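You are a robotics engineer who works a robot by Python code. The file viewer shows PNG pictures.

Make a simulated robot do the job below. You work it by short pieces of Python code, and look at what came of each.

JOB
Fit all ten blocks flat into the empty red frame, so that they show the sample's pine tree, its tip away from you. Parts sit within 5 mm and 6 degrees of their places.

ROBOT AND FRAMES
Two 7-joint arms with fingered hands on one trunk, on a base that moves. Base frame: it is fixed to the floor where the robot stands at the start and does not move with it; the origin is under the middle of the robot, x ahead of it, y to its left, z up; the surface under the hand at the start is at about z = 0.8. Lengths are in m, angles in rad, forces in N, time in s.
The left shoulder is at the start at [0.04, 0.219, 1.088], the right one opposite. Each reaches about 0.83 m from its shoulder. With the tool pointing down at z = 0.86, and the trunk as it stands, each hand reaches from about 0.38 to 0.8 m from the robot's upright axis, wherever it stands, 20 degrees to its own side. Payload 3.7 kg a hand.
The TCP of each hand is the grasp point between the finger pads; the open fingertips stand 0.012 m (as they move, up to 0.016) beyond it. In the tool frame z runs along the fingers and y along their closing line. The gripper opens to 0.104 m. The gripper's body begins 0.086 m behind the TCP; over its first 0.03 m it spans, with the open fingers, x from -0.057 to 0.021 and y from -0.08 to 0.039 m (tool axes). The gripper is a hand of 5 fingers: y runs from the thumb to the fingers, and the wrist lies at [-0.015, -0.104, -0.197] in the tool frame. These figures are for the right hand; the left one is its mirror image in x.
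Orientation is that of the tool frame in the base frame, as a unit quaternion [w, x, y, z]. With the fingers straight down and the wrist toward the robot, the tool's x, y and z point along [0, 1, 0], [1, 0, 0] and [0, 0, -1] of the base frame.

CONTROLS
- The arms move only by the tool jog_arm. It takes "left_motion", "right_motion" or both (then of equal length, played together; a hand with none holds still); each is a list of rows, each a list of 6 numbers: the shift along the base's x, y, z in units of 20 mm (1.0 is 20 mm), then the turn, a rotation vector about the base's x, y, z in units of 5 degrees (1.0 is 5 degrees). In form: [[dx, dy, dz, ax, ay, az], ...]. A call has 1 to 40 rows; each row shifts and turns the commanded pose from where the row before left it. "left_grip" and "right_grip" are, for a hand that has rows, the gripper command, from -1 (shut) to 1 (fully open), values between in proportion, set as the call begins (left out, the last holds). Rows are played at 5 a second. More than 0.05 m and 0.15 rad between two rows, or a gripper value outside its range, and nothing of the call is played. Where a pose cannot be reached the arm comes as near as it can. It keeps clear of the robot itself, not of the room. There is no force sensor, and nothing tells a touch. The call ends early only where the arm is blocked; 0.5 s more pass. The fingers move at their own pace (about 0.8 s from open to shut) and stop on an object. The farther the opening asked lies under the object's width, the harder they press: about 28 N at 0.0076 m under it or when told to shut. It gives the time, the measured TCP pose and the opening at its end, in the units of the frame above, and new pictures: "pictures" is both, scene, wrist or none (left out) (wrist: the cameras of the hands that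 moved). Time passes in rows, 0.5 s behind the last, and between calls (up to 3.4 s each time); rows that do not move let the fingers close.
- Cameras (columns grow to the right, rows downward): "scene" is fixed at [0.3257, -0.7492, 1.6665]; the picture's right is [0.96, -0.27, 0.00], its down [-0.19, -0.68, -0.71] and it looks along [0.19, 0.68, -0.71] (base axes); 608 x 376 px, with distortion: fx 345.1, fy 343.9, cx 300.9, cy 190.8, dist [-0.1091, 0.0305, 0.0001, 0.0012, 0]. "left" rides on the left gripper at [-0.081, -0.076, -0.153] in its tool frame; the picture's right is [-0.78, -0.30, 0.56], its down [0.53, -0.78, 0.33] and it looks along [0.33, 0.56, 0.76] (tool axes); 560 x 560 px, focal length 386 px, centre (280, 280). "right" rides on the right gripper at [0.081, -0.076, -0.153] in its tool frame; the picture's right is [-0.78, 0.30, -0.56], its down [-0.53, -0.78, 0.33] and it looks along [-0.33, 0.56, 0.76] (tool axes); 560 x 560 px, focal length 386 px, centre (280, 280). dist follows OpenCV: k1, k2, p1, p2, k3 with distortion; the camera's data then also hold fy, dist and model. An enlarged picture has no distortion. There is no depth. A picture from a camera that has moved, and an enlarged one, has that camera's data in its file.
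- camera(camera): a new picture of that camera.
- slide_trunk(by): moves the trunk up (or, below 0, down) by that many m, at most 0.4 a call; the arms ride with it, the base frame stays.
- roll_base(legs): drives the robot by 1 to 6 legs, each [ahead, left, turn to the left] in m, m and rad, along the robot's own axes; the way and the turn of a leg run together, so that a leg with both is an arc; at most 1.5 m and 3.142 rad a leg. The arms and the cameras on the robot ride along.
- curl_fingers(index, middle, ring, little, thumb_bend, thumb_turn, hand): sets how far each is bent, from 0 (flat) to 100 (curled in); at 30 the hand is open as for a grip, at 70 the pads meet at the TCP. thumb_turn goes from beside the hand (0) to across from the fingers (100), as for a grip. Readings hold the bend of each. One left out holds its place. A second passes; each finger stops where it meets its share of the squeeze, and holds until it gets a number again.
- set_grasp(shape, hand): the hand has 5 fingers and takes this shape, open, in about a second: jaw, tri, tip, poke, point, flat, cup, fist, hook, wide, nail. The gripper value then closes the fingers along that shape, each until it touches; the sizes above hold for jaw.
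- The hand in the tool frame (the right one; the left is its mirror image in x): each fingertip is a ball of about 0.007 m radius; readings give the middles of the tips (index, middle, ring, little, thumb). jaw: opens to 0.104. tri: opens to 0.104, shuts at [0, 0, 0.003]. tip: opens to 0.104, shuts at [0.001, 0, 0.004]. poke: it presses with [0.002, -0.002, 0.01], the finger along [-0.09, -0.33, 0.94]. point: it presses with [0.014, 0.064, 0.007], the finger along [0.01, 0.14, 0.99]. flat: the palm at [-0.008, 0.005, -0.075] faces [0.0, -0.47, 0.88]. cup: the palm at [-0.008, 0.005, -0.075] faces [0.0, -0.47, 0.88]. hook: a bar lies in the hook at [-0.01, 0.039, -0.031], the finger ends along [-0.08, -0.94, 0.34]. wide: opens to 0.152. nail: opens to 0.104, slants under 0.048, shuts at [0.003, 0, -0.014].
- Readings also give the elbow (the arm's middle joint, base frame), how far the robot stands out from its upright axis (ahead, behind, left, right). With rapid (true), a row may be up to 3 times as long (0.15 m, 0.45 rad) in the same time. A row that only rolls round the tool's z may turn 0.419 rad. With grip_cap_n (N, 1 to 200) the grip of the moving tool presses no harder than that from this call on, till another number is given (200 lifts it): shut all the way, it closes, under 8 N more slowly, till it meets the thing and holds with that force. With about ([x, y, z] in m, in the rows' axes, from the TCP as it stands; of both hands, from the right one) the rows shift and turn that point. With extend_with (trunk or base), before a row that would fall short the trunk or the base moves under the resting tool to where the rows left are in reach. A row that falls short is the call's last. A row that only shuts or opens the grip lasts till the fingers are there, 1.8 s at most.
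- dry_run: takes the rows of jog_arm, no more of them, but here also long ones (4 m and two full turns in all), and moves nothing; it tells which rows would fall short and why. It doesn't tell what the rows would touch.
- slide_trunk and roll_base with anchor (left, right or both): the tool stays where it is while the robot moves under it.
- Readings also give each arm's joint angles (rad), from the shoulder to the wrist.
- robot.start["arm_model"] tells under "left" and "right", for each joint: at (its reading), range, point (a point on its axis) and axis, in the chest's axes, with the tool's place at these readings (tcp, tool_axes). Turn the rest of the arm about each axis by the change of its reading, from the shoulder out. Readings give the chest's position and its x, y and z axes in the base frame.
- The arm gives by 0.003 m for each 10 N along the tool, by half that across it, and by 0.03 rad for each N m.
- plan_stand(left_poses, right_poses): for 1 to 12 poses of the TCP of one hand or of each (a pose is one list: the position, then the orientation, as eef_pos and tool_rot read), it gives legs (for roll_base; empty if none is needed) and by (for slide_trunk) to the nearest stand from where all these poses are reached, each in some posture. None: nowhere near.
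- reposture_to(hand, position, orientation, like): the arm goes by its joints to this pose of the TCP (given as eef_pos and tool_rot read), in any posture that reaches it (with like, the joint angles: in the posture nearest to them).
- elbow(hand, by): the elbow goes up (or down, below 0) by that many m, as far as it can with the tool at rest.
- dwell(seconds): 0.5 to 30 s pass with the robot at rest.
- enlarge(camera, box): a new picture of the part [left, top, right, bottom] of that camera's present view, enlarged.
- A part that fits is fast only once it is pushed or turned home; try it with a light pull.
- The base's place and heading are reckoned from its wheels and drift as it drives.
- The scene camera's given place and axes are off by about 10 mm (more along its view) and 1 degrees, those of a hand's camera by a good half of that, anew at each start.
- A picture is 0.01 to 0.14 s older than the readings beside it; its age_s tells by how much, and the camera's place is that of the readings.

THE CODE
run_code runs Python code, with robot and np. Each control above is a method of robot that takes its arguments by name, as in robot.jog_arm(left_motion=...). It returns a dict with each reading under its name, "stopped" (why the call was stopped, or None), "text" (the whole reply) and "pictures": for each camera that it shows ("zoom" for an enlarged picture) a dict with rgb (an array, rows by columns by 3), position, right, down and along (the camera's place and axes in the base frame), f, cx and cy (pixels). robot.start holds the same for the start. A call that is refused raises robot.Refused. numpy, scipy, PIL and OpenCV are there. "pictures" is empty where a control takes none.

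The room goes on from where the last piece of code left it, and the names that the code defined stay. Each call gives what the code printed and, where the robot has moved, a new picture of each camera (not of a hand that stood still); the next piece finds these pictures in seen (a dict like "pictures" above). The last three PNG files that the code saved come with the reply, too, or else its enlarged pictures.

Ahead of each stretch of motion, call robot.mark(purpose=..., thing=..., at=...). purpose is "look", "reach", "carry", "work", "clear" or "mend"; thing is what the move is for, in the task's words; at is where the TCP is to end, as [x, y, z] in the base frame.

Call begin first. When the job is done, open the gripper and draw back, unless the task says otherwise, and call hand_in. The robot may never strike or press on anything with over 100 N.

Request:
begin()

```text
The code runs in /workdir/runs/start0.
t: 0.0
left_eef_pos: [0.4871, 0.3795, 1.0814]
left_tool_rot: [0.0, 0.707, 0.707, 0.0]
left_grip_width: 0.1037
left_shape: jaw
left_bend: [30.0, 30.0, 30.0, 30.0, 30.0, 97.0]
left_fingertips: [[-0.0058, 0.0577, 0.0028], [0.0109, 0.0587, 0.0038], [0.028, 0.0601, 0.0001], [0.043, 0.0571, -0.019], [-0.0003, -0.0584, 0.0024]]
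left_joint angles: [1.524, 1.159, -0.845, 1.716, 1.325, -1.681, 0.447]
left_elbow: [0.1795, 0.5037, 1.0947]
right_eef_pos: [0.3297, -0.3642, 1.0647]
right_tool_rot: [0.0, 0.707, 0.707, 0.001]
right_grip_width: 0.1035
right_shape: jaw
right_bend: [30.0, 30.0, 30.0, 30.0, 30.0, 97.0]
right_fingertips: [[0.0061, 0.0577, 0.0032], [-0.0115, 0.0583, 0.0037], [-0.028, 0.0591, 0.0004], [-0.0431, 0.0566, -0.0184], [-0.0001, -0.0591, 0.0018]]
right_joint angles: [0.227, 1.497, 0.569, 2.248, 1.611, -1.73, 0.646]
right_elbow: [0.059, -0.5352, 1.08]
trunk travel left (down, up): [-0.325, 0.146]
robot x, y, heading: [-0.0003, -0.0, -0.001]
stands out: [0.563, 0.387, 0.576, 0.605]
chest position: [0.0009, -0.0006, 1.0872]
chest axes: [[1.0, 0.0, -0.0005], [0.0, 1.0, 0.0], [0.0005, 0.0, 1.0]]
at 0 s; pictures: scene, right, left
```

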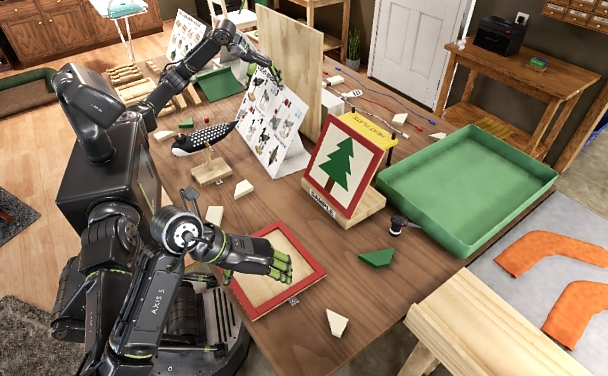

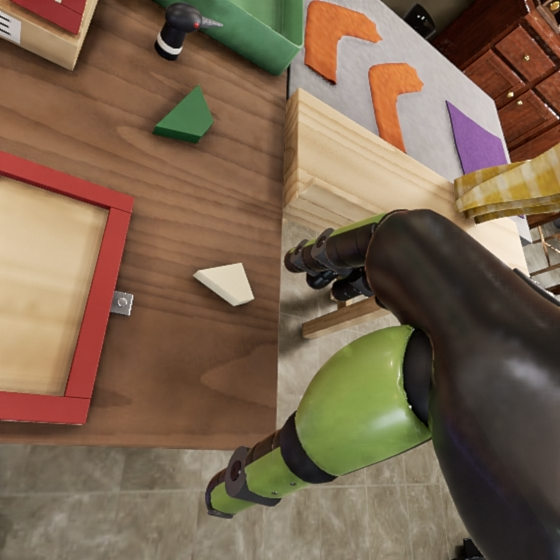

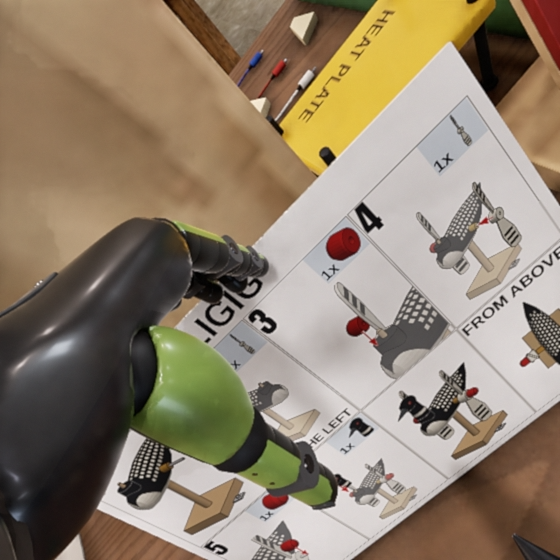

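```python
from PIL import Image
import cv2, json
print(robot.start.keys())
for k,v in robot.start['pictures'].items():
    print(k, {a:b for a,b in v.items() if a!='rgb'})
def zoom(cam, box, name):
    r = robot.enlarge(camera=cam, box=box)
    p = r['pictures']['zoom']
    Image.fromarray(p['rgb']).save(name)
    return p
z1=zoom('scene',[290,105,410,235],'z1.png')
z2=zoom('scene',[130,60,330,220],'z2.png')
z3=zoom('scene',[180,170,420,350],'z3.png')
print({a:b for a,b in z1.items() if a!='rgb'}, z1['rgb'].shape)
```

```text
dict_keys(['stopped', 'text', 't', 'left_eef_pos', 'left_tool_rot', 'left_grip_width', 'left_shape', 'left_bend', 'left_fingertips', 'left_joint angles', 'left_elbow', 'right_eef_pos', 'right_tool_rot', 'right_grip_width', 'right_shape', 'right_bend', 'right_fingertips', 'right_joint angles', 'right_elbow', 'trunk travel left (down, up)', 'robot x, y, heading', 'stands out', 'chest position', 'chest axes', 'pictures', 'arm_model'])
scene {'position': array([ 0.3257, -0.7492,  1.6665]), 'right': array([ 0.9627, -0.2705,  0.    ]), 'down': array([-0.1908, -0.6791, -0.7088]), 'along': array([ 0.1917,  0.6824, -0.7054]), 'f': 345.1, 'cx': 300.9, 'cy': 190.8, 'fy': 343.9, 'dist': array([-1.091e-01,  3.050e-02,  1.000e-04,  1.200e-03,  0.000e+00]), 'model': 'radial', 'age_s': 0.033}
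right {'position': array([ 0.2535, -0.2816,  1.2185]), 'right': array([ 0.2971, -0.7763,  0.556 ]), 'down': array([-0.7771, -0.535 , -0.3317]), 'along': array([ 0.5549, -0.3334, -0.7622]), 'f': 386.4, 'cx': 280.0, 'cy': 280.0, 'age_s': 0.02}
left {'position': array([0.4102, 0.299 , 1.235 ]), 'right': array([-0.2957, -0.7762, -0.5567]), 'down': array([-0.777 ,  0.5344, -0.3325]), 'along': array([ 0.5556,  0.3344, -0.7612]), 'f': 386.4, 'cx': 280.0, 'cy': 280.0, 'age_s': 0.039}
{'position': array([ 0.3257, -0.7492,  1.6665]), 'right': array([ 0.9627, -0.2705,  0.    ]), 'down': array([-0.1908, -0.6791, -0.7088]), 'along': array([ 0.1917,  0.6824, -0.7054]), 'f': 983.8, 'cx': 161.5, 'cy': 249.6, 'age_s': 0.033} (378, 608, 3)
at 0 s; pictures: z1.png, z2.png, z3.png
```

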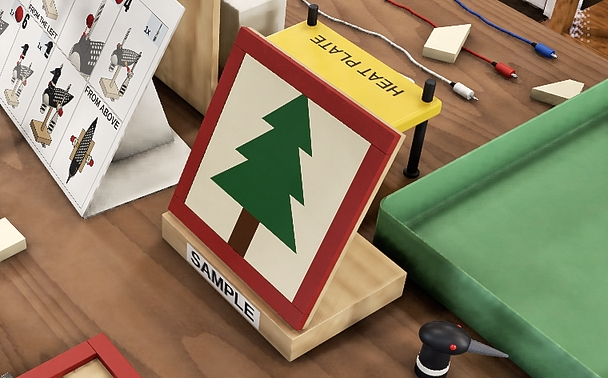

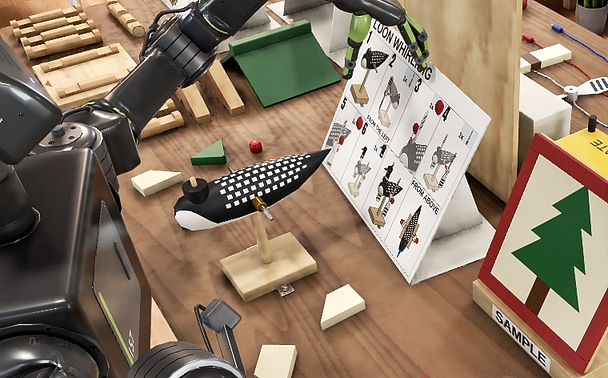

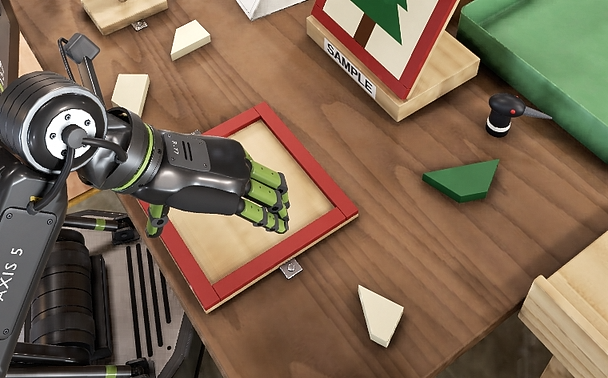

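```python
z4=zoom('scene',[300,50,460,160],'z4.png')
z5=zoom('scene',[300,120,390,220],'z5.png')
z6=zoom('scene',[80,20,280,150],'z6.png')
```

```text
at 0 s; pictures: z4.png, z5.png, z6.png
```

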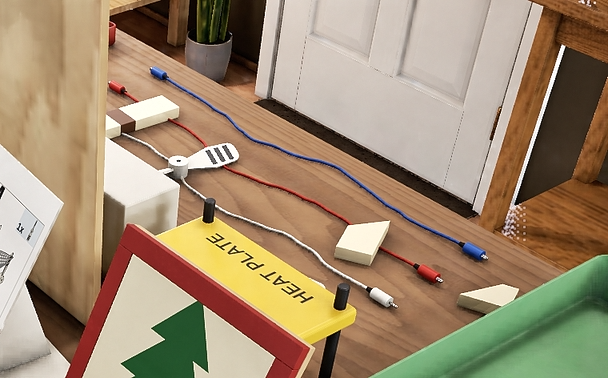

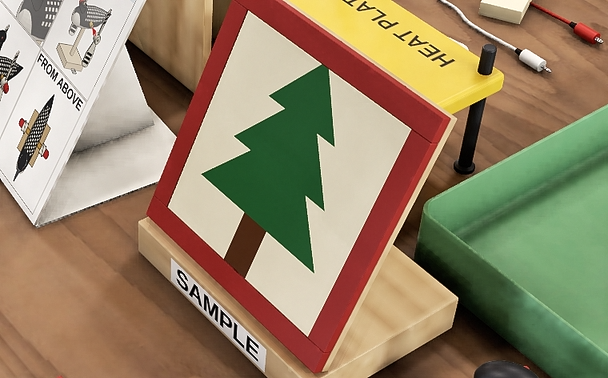

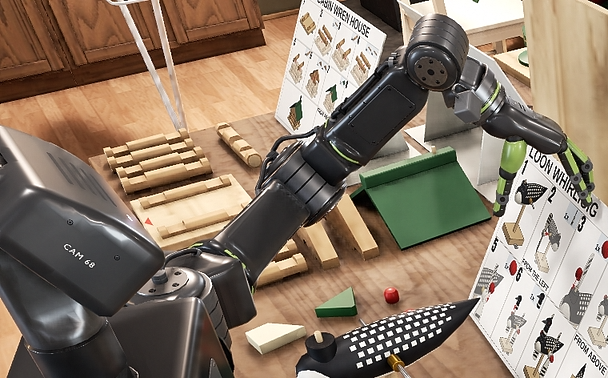

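```python
def ray(p,u,v):
    if 'dist' in p and p.get('dist') is not None:
        K=np.array([[p['f'],0,p['cx']],[0,p.get('fy',p['f']),p['cy']],[0,0,1]])
        x,y=cv2.undistortPoints(np.array([[[u,v]]],float),K,np.array(p['dist'])).ravel()
    else:
        x,y=(u-p['cx'])/p['f'],(v-p['cy'])/p['f']
    d=p['along']+x*p['right']+y*p['down']
    return d/np.linalg.norm(d)
def hit(p,u,v,z=0.8):
    d=ray(p,u,v); return p['position']+d*(z-p['position'][2])/d[2]
def proj(p,P):
    P=np.asarray(P,float)-p['position']
    a=P@p['along']; x=P@p['right']/a; y=P@p['down']/a
    if 'dist' in p and p.get('dist') is not None:
        k1,k2,p1,p2,k3=p['dist']; r2=x*x+y*y
        g=1+k1*r2+k2*r2**2+k3*r2**3
        x,y=x*g+2*p1*x*y+p2*(r2+2*x*x), y*g+p1*(r2+2*y*y)+2*p2*x*y
    return np.stack([p['f']*x+p['cx'], p.get('fy',p['f'])*y+p['cy']],-1)
def ortho(p,x0,x1,y0,y1,z,res,grid=0.1):
    # picture up = +x, left=+y
    xs=np.arange(x1,x0,-res); ys=np.arange(y1,y0,-res)
    X,Y=np.meshgrid(xs,ys,indexing='ij')
    P=np.stack([X,Y,np.full_like(X,z)],-1)
    uv=proj(p,P).astype(np.float32)
    bad=((P-p['position'])@p['along'])<=0
    uv[bad]=-10
    im=cv2.remap(p['rgb'],uv[...,0],uv[...,1],cv2.INTER_CUBIC)
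    im=np.ascontiguousarray(im)
    if grid:
        for x in np.arange(np.ceil(x0/grid)*grid,x1,grid):
            r=int(round((x1-x)/res)); cv2.line(im,(0,r),(12,r),(0,255,255),1); cv2.putText(im,'%.2f'%x,(14,r+4),0,0.35,(0,255,255),1)
            for y in np.arange(np.ceil(y0/grid)*grid,y1,grid):
                c=int(round((y1-y)/res)); cv2.drawMarker(im,(c,r),(0,255,255),cv2.MARKER_CROSS,5,1)
        for y in np.arange(np.ceil(y0/grid)*grid,y1,grid):
            c=int(round((y1-y)/res)); cv2.putText(im,'%.2f'%y,(c-12,12),0,0.35,(0,255,255),1)
    return im
def save(im,n): Image.fromarray(im).save(n)
S0=robot.start['pictures']['scene']
save(ortho(S0,-0.2,1.5,-0.8,1.7,0.8,0.002),'o1.png')
for n,(u,v) in dict(g1=(377,258),c2=(337,322),c3=(243,188),c4=(214,215),c5=(164,135),g6=(186,123),c7=(400,118),c8=(438,135),s9=(335,80)).items():
    print(n,hit(S0,u,v,0.81).round(3))
print(json.dumps(robot.start['arm_model'],default=lambda a:np.round(a,4).tolist()))
```

```text
g1 [ 0.699 -0.254  0.81 ]
c2 [ 0.518 -0.408  0.81 ]
c3 [0.364 0.149 0.81 ]
c4 [0.251 0.048 0.81 ]
c5 [0.083 0.569 0.81 ]
g6 [0.179 0.635 0.81 ]
c7 [1.119 0.411 0.81 ]
c8 [1.218 0.249 0.81 ]
s9 [0.958 0.835 0.81 ]
{"left": {"at": [1.52297, 1.15855, -0.84422, 1.71583, 1.32383, -1.68023, 0.44646], "range": [[-1.15192, 2.96706], [-0.40143, 2.56563], [-2.56563, 2.56563], [0.03491, 2.51327], [-2.86234, 2.86234], [-2.00713, 2.00713], [-3.00197, 3.00197]], "point": [[0.0394, 0.1507, 0.0006], [0.0394, 0.2192, 0.0006], [0.0775, 0.3064, -0.0012], [0.1807, 0.5038, 0.0072], [0.2516, 0.4809, 0.0674], [0.3811, 0.3955, 0.1923], [0.4142, 0.3955, 0.1484]], "axis": [[0.0, -1.0, 0.0], [0.0474, 0.0, 0.9989], [-0.4003, -0.9162, 0.019], [0.5726, -0.2663, -0.7754], [-0.6501, 0.4288, -0.6273], [-0.3444, -0.9022, -0.2597], [-0.6023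, 0.0001, 0.7983]], "slides": [false, false, false, false, false, false, false], "tcp": [0.4856, 0.3805, -0.0049], "tool_axes": [[-0.0003, 1.0, -0.0003], [1.0, 0.0003, 0.0005], [0.0005, -0.0003, -1.0]]}, "right": {"at": [0.22724, 1.49662, 0.56863, 2.24833, 1.61094, -1.7298, 0.64542], "range": [[-1.15192, 2.96706], [-0.40143, 2.56563], [-2.56563, 2.56563], [0.03491, 2.51327], [-2.86234, 2.86234], [-2.00713, 2.00713], [-3.00197, 3.00197]], "point": [[0.0394, -0.1506, 0.0006], [0.0394, -0.2191, 0.0006], [0.041, -0.314, -0.0063], [0.0587, -0.5362, -0.008], [0.1179, -0.4966, 0.0561], [0.2243, -0.3783, 0.1758], [0.2574, -0.3784, 0.1319]], "axis": [[0.0, -1.0, 0.0], [-0.9742, 0.0, -0.2258], [0.0167, -0.9973, -0.0722], [-0.7142, -0.0624, 0.6971], [0.5347, 0.5941, 0.601], [0.48, -0.7988, 0.3626], [0.6021, -0.0006, -0.7984]], "slides": [false, false, false, false, false, false, false], "tcp": [0.3288, -0.3635, -0.0214], "tool_axes": [[0.0004, 1.0, -0.0005], [1.0, -0.0004, 0.0003], [0.0003, -0.0005, -1.0]]}}
at 0 s; pictures: o1.png
```

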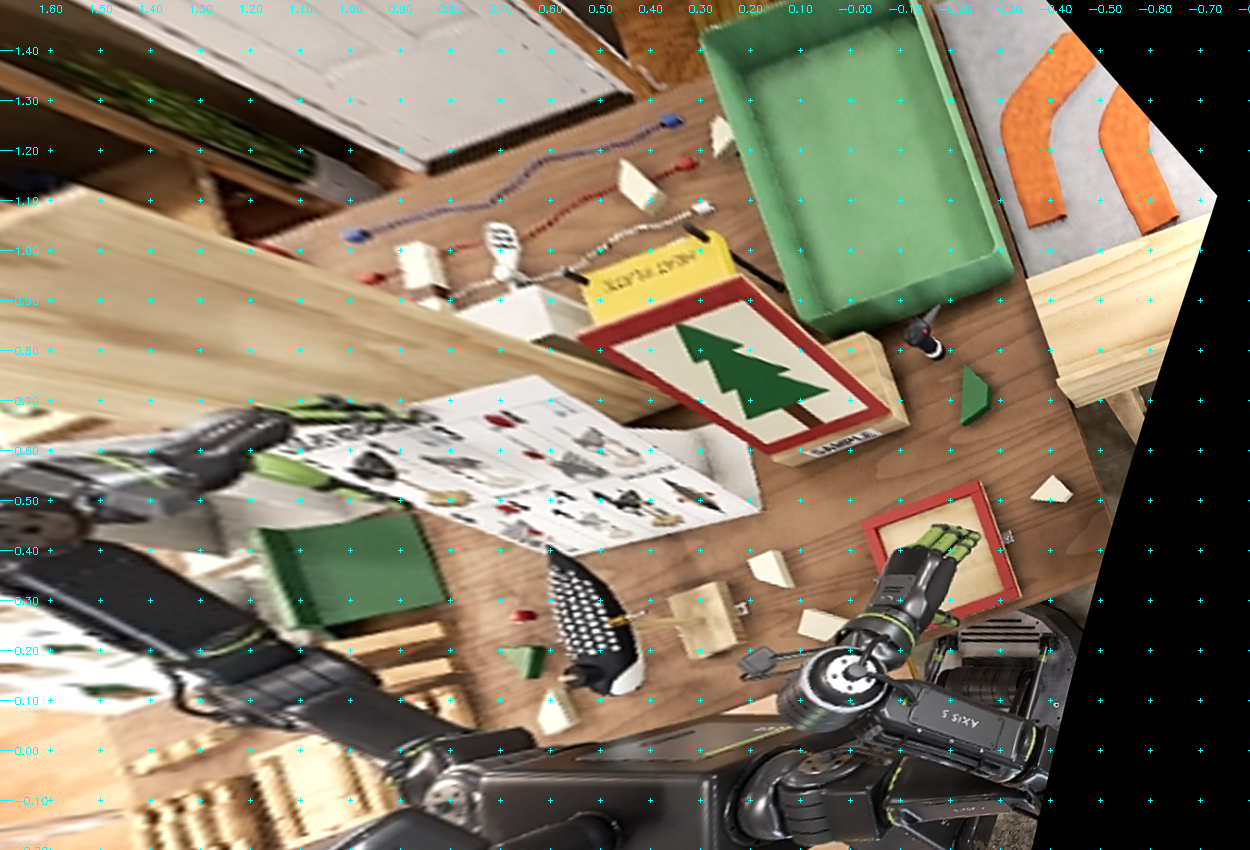

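```python
R0=robot.start['pictures']['right']; L0=robot.start['pictures']['left']
save(ortho(R0,0.1,1.0,-0.7,0.2,0.8,0.001),'o2.png')
save(ortho(L0,0.2,1.6,-0.3,1.0,0.8,0.0015),'o3.png')
im=cv2.resize(S0['rgb'],None,fx=2,fy=2,interpolation=cv2.INTER_CUBIC)
st=robot.start
for P in [st['left_eef_pos'],st['right_eef_pos'],st['left_elbow'],st['right_elbow'],st['chest position'],[0.04,0.219,1.088],[0.04,-0.219,1.088],[0,0,0],[0.3,0,0],[0,-0.3,0],[0.3,-0.3,0.0]]:
    u,v=proj(S0,P)*2
    cv2.circle(im,(int(u),int(v)),4,(255,0,255),-1)
save(im,'s1.png')
```

```text
at 0 s; pictures: o2.png, o3.png, s1.png
```

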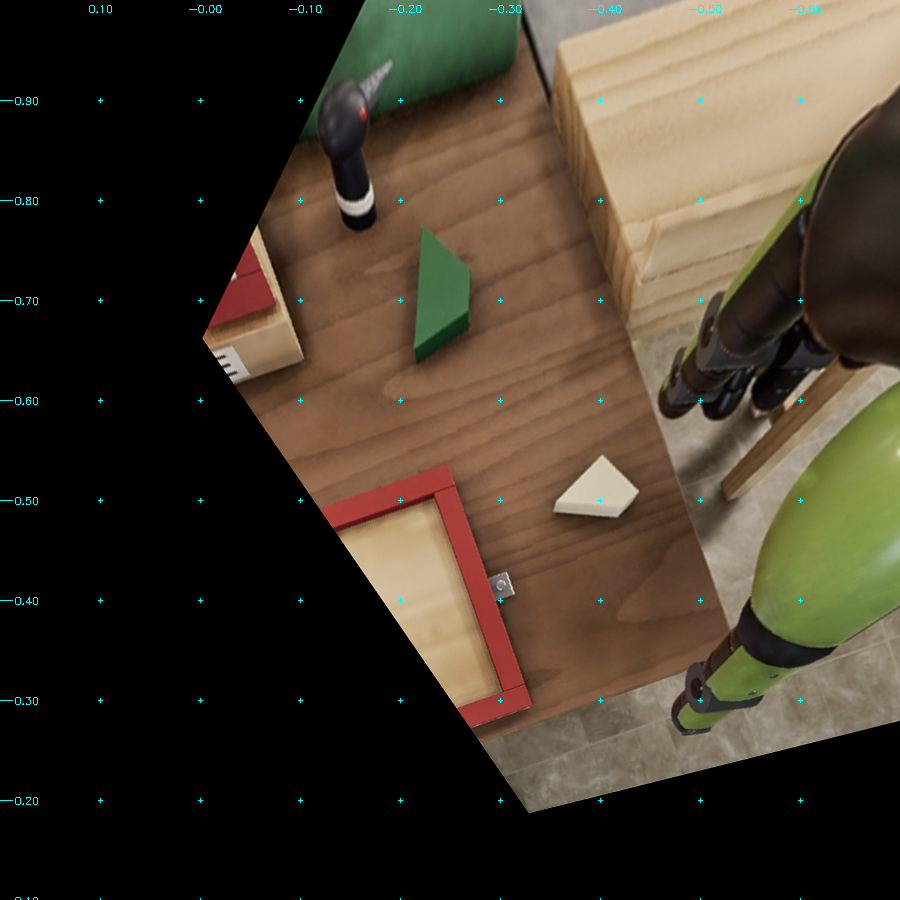

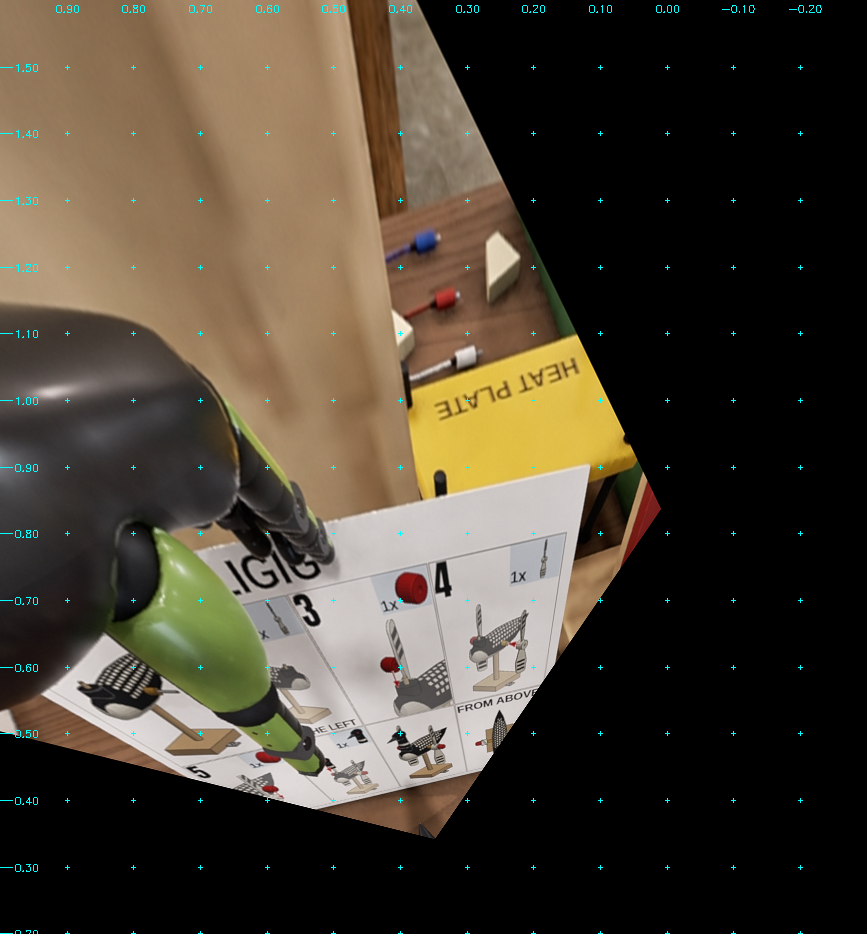

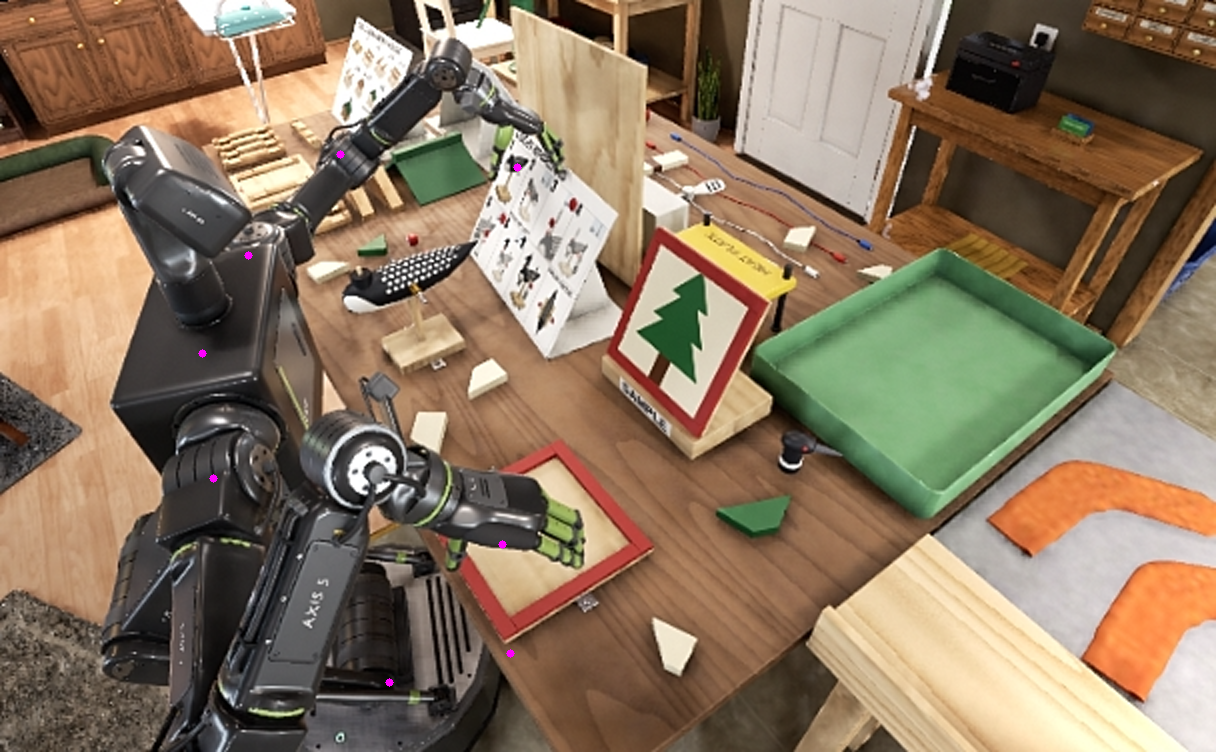

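```python
save(ortho(S0,-2.0,3.5,-1.5,4.5,0.0,0.005,grid=0.5),'o4.png')
z7=zoom('scene',[150,0,330,100],'z7.png')
z8=zoom('scene',[420,0,608,200],'z8.png')
```

```text
at 0 s; pictures: o4.png, z7.png, z8.png
```

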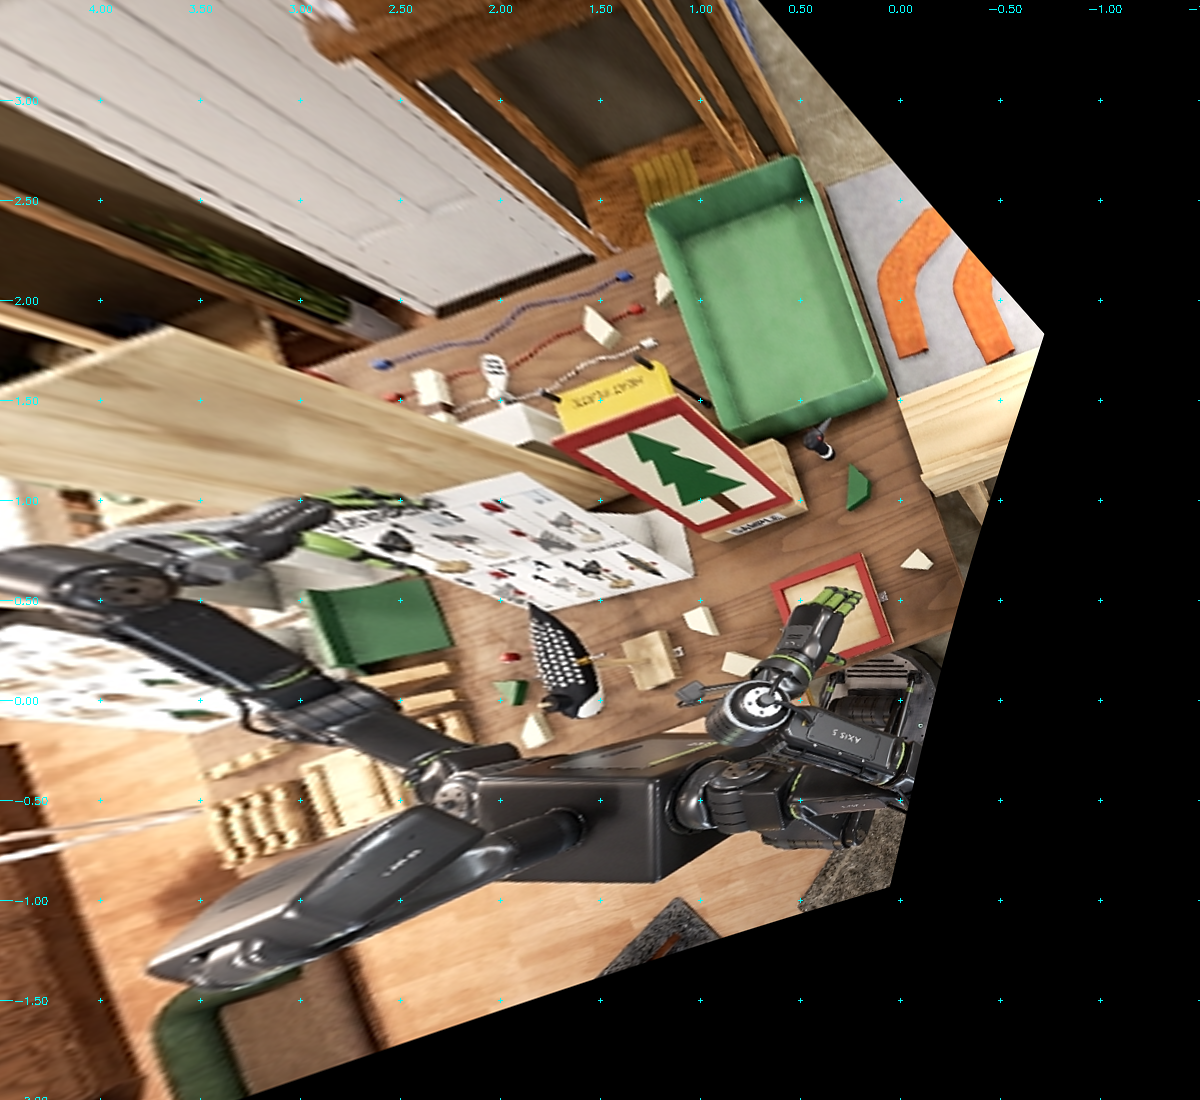

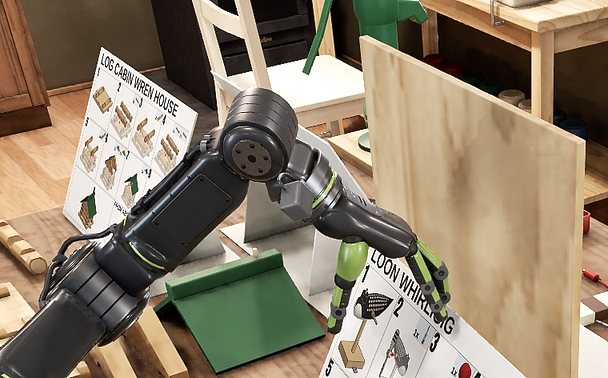

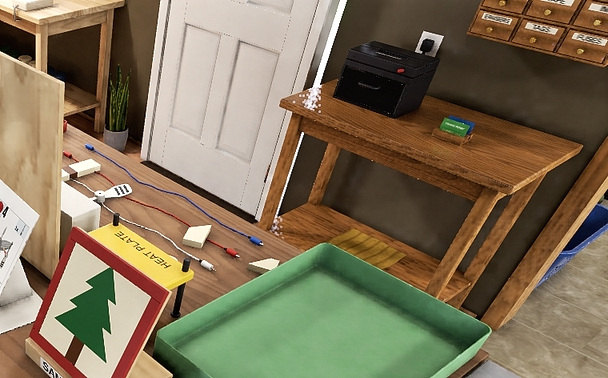

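```python
za=zoom('scene',[300,112,400,222],'za.png')
print(za['rgb'].shape, za['f'])
save(cv2.resize(za['rgb'],None,fx=2.5,fy=2.5,interpolation=cv2.INTER_CUBIC),'za2.png')
zb=zoom('right',[0,130,290,430],'zb.png')
print(zb['rgb'].shape, zb['f'])
```

```text
(378, 608, 3) 1166.3
(560, 560, 3) 721.2
at 0 s; pictures: za.png, za2.png, zb.png
```

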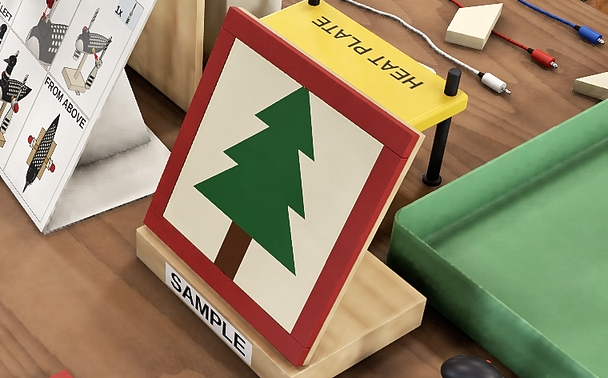

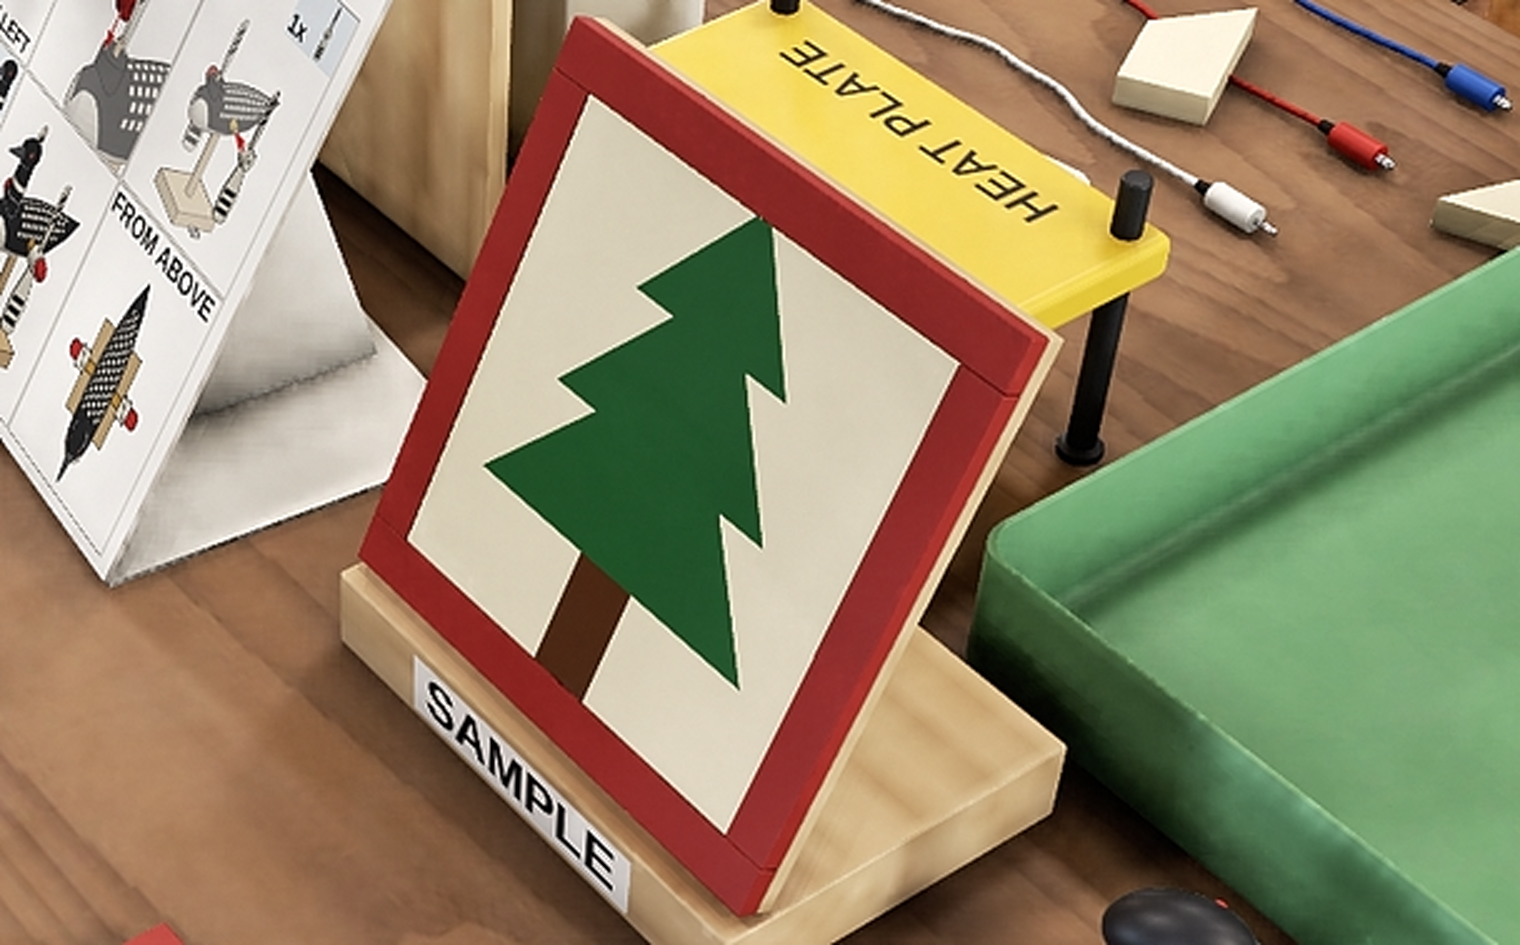

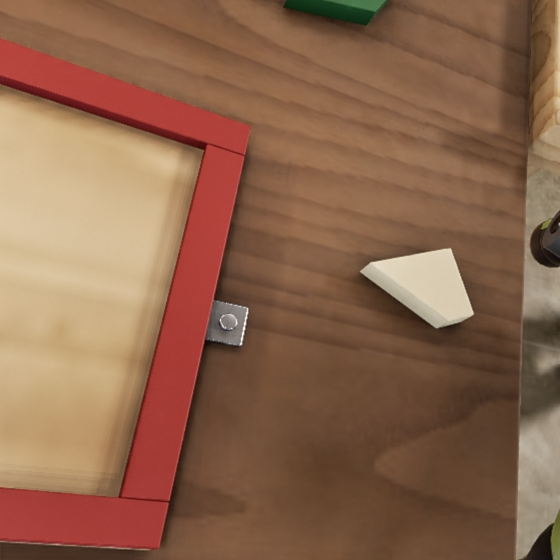

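```python
src=np.float32([[588,94],[959,363],[726,834],[407,538]])
# find aspect: rays
def zz(u,v): return ((u+0.5)/2.5-0.5,(v+0.5)/2.5-0.5)
ds=[ray(za,*zz(*p)) for p in src]
# parallelogram: a d0 + c d2 = b d1 + d d3
A=np.stack([-ds[1],ds[2],-ds[3]],1); k=np.linalg.solve(A,-ds[0])
P=np.array([ds[0],k[0]*ds[1],k[1]*ds[2],k[2]*ds[3]])
w=np.linalg.norm(P[1]-P[0]);h=np.linalg.norm(P[3]-P[0]);print('aspect',w/h,(P[1]-P[0])/w,(P[3]-P[0])/h, np.degrees(np.arccos((P[1]-P[0])@(P[3]-P[0])/w/h)))
H=cv2.getPerspectiveTransform(src,np.float32([[-w/h/2,1],[w/h/2,1],[w/h/2,0],[-w/h/2,0]]))
pts=dict(tip=(766,216),l1=(637,287),l1i=(673,316),l2=(558,379),l2i=(595,411),l3=(484,465),tl=(581,550),tlb=(533,657),trb=(584,702),tr=(629,597),r3=(739,690),r2i=(720,514),r2=(762,549),r1i=(746,374),r1=(785,403),oTL=(575,17),oTR=(1049,336),oBR=(752,915),oBL=(358,556))
for n,p in pts.items():
    q=cv2.perspectiveTransform(np.float32([[p]]),H).ravel(); print(n,q.round(3))
def tri(obs):
    A=np.zeros((3,3));b=np.zeros(3)
    for p,u,v in obs:
        d=ray(p,u,v);M=np.eye(3)-np.outer(d,d);A+=M;b+=M@p['position']
    X=np.linalg.solve(A,b)
    return X,[float(np.linalg.norm(np.cross(X-p['position'],ray(p,u,v)))) for p,u,v in obs]
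print(tri([(zb,250,127),(z3,358,211)]))
print(tri([(zb,160,548),(z3,206,309)]))
print(tri([(zb,451,249),(z3,404,307)]))
print(tri([(zb,372,262),(z3,358,285)]))
```

```text
aspect 1.017346540334693 [ 0.32310735 -0.94617359  0.01889915] [-0.38994585 -0.15403381 -0.90786333] 89.85157465569539
tip [0.002 1.011]
l1 [-0.209  0.75 ]
l1i [-0.101  0.749]
l2 [-0.3    0.498]
l2i [-0.183  0.496]
l3 [-0.391  0.248]
tl [-0.077  0.248]
tlb [-0.079 -0.004]
trb [0.082 0.   ]
tr [0.076 0.24 ]
r3 [0.395 0.246]
r2i [0.188 0.497]
r2 [0.307 0.496]
r1i [0.109 0.747]
r1 [0.215 0.748]
oTL [-0.614  1.109]
oTR [0.643 1.128]
oBR [ 0.638 -0.09 ]
oBL [-0.618 -0.115]
(array([ 0.54493511, -0.24676915,  0.7842232 ]), [0.0010059443865503433, 0.001005944386550229])
(array([ 0.30242665, -0.3333453 ,  0.78470976]), [0.00555580169461503, 0.005555801694615047])
(array([ 0.55147169, -0.4040678 ,  0.79370625]), [0.0023385143160841613, 0.0023385143160842637])
(array([ 0.50548156, -0.35846014,  0.79232586]), [0.0010848390799627558, 0.0010848390799628425])
at 0 s; pictures: none, as the robot has not moved
```

```python
TH=np.radians(20.0)
def Rz(a): return np.array([[np.cos(a),-np.sin(a),0],[np.sin(a),np.cos(a),0],[0,0,1.]])
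def orthoT(p,u0,u1,v0,v1,z,res,grid=0.1,th=None,org=(0,0)):
    th=TH if th is None else th
    R=Rz(th).T
    q=dict(p); 
    q['position']=R@(p['position']-np.array([org[0],org[1],0]))
    for k in ('right','down','along'): q[k]=R@p[k]
    return ortho(q,u0,u1,v0,v1,z,res,grid)
def zoomat(cam,pic,P,half):
    u,v=proj(pic,P); h,w=pic['rgb'].shape[:2]
    hw=half*w/h
    u=min(max(u,hw),w-hw); v=min(max(v,half),h-half)
    r=robot.enlarge(camera=cam,box=[int(u-hw),int(v-half),int(u+hw),int(v+half)])
    return r['pictures']['zoom']
pix=dict(g1=(377,258),c2=(337,322),c3=(243,188),c4=(214,215),c5=(164,135),g6=(186,123),c7=(400,118),c8=(438,135),s9=(335,80))
ZS={};tiles=[];raw=[]
for n,(u,v) in pix.items():
    P=hit(S0,u,v,0.795); ZS[n]=zoomat('scene',S0,P,32)
    T=Rz(TH).T@P
    t=orthoT(ZS[n],T[0]-0.1,T[0]+0.1-1e-6,T[1]-0.1,T[1]+0.1-1e-6,0.795,0.0005,0.05)
    cv2.putText(t,n,(170,40),0,0.8,(255,255,0),2); tiles.append(t[:400,:400]); raw.append(ZS[n]['rgb'])
    print(n,T.round(3))
save(np.vstack([np.hstack(tiles[i:i+3]) for i in (0,3,6)]),'t1.png')
save(np.vstack([np.hstack(raw[i:i+3]) for i in (0,3,6)]),'t2.png')
save(orthoT(S0,-0.3,1.6,-1.0,1.7,0.78,0.002),'t3.png')
```

```text
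g1 [ 0.579 -0.472  0.795]
c2 [ 0.352 -0.556  0.795]
c3 [0.399 0.03  0.795]
c4 [ 0.255 -0.027  0.795]
c5 [0.276 0.529 0.795]
g6 [0.392 0.559 0.795]
c7 [1.212 0.018 0.795]
c8 [ 1.25  -0.172  0.795]
s9 [1.206 0.479 0.795]
at 0 s; pictures: t1.png, t2.png, t3.png
```

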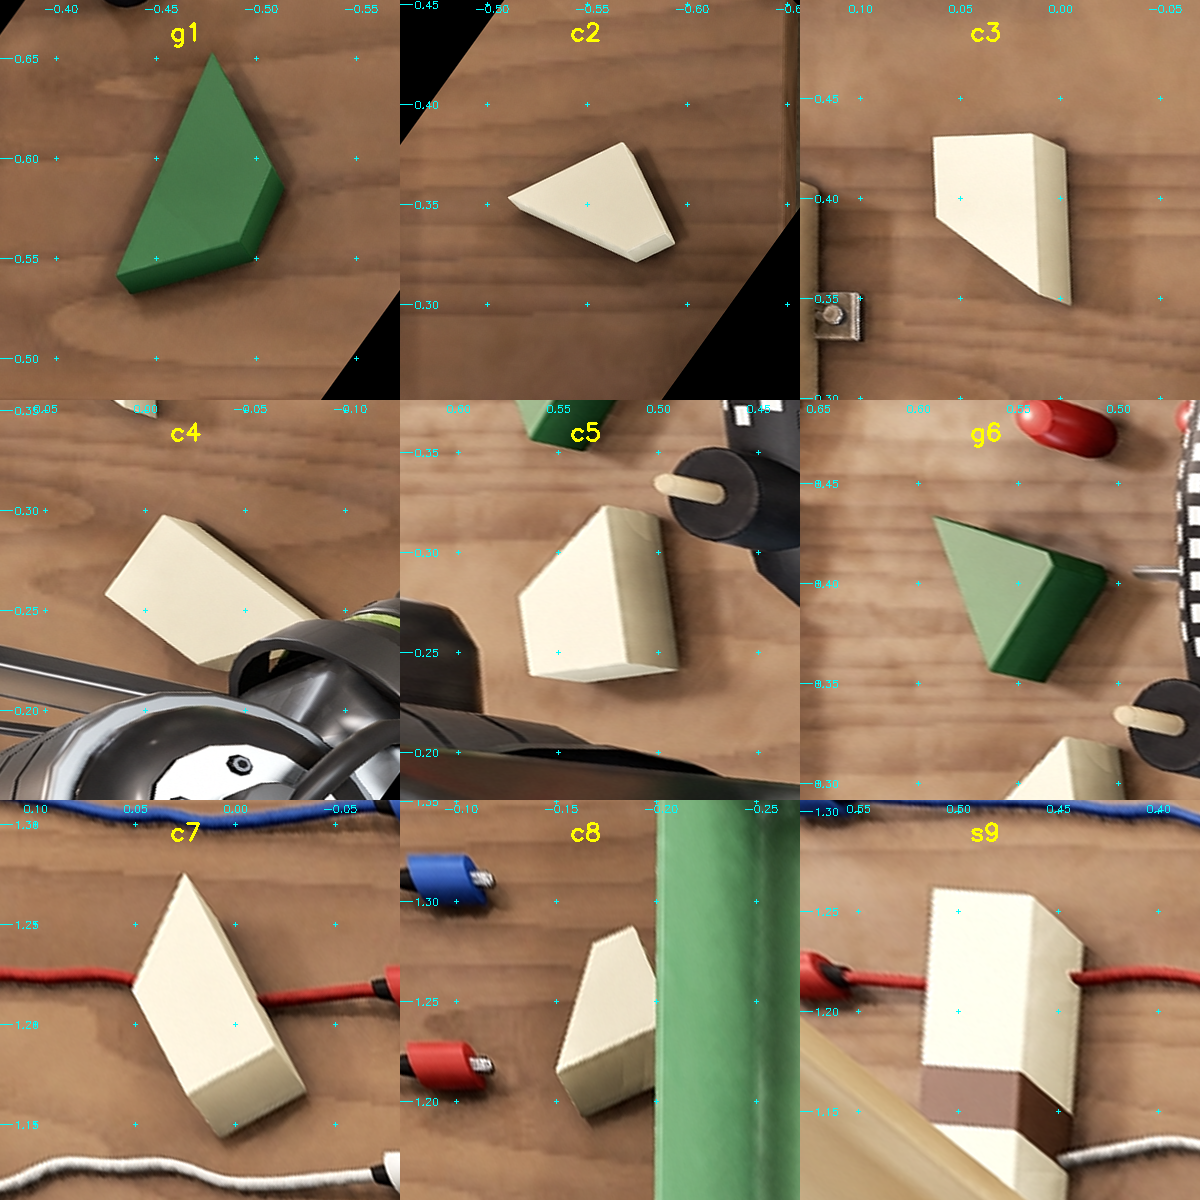

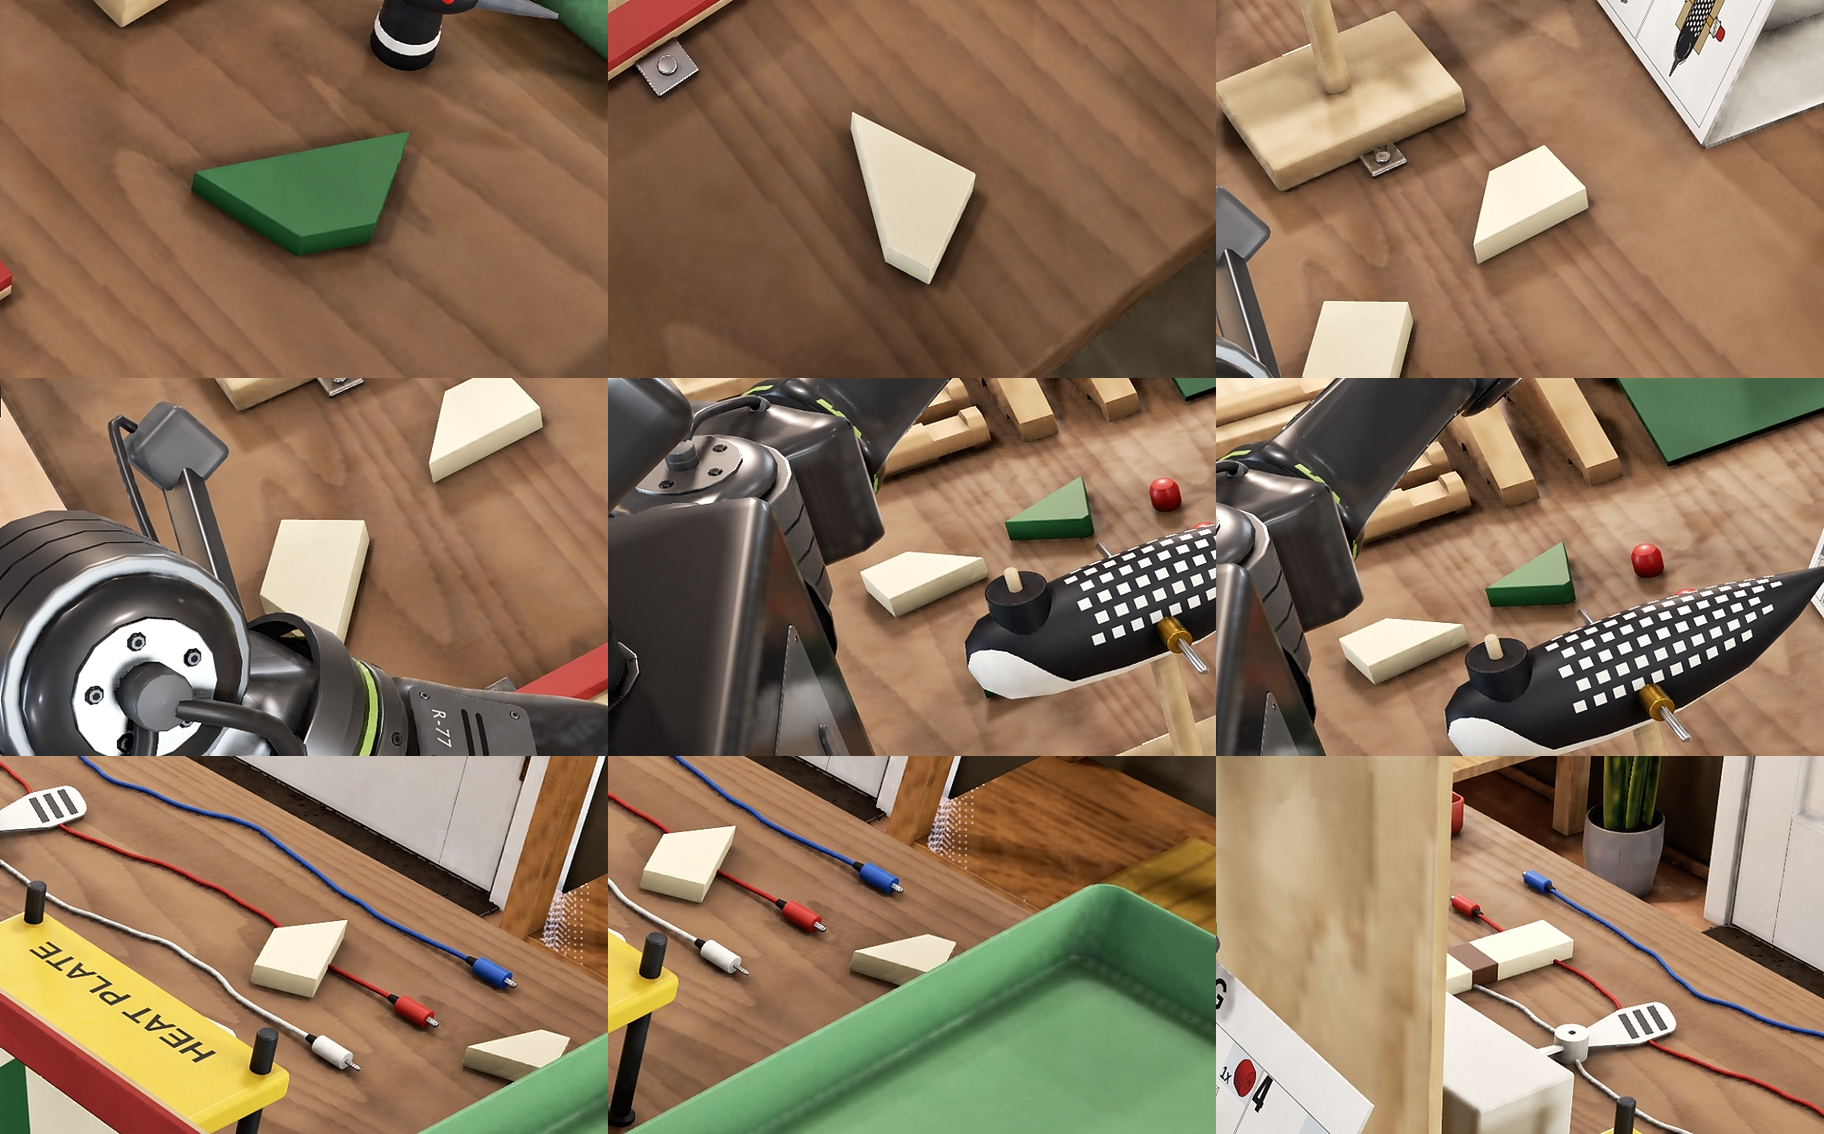

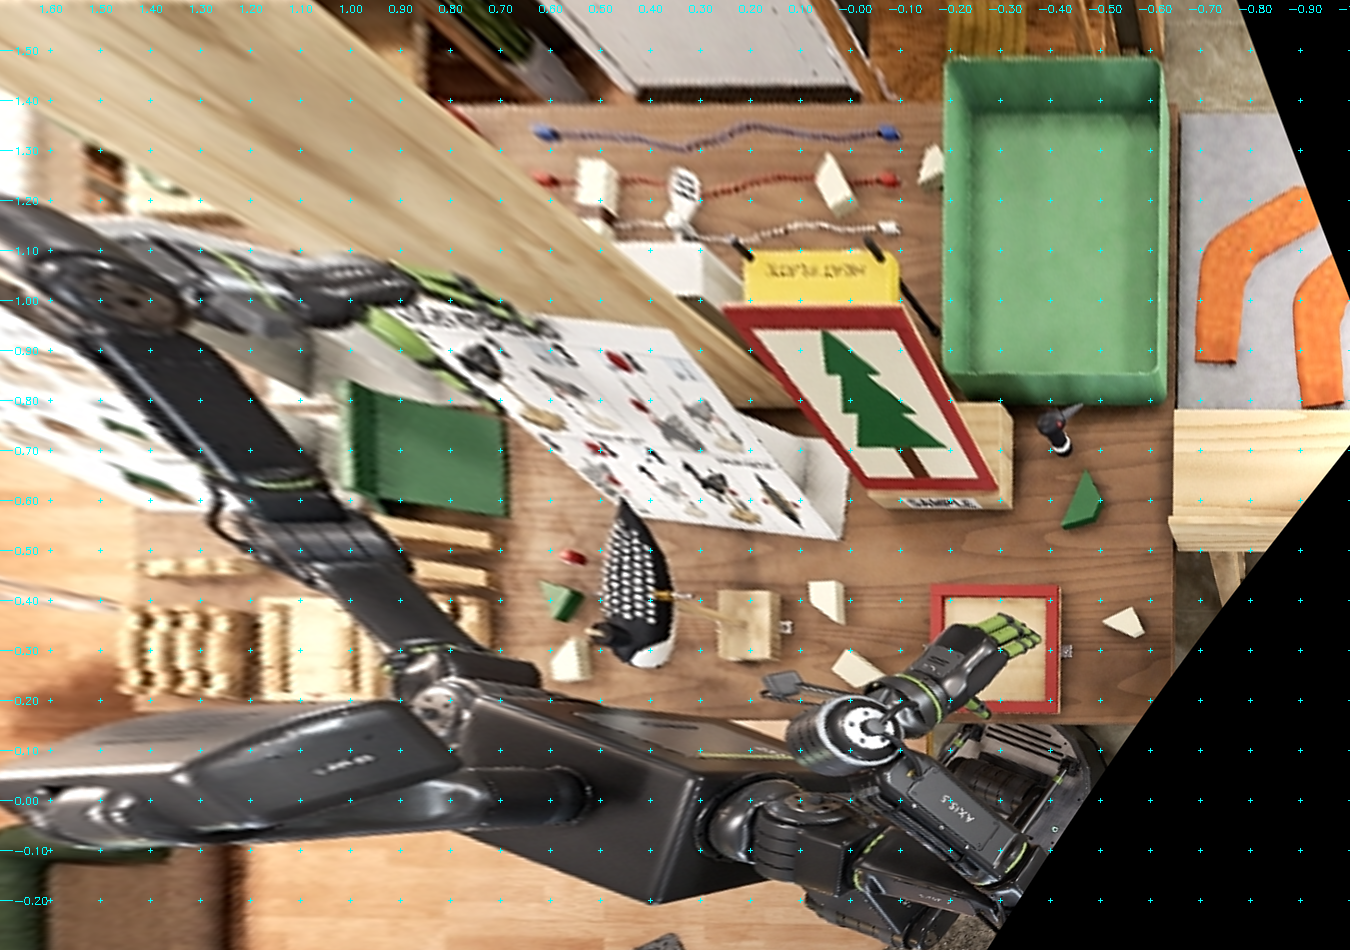

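```python
save(orthoT(S0,-1.5,3.5,-1.5,4.8,0.0,0.005,0.5),'t4.png')
zc=zoom('scene',[0,0,200,124],'zc.png')
zd=zoom('scene',[170,0,370,124],'zd.png')
```

```text
at 0 s; pictures: t4.png, zc.png, zd.png
```

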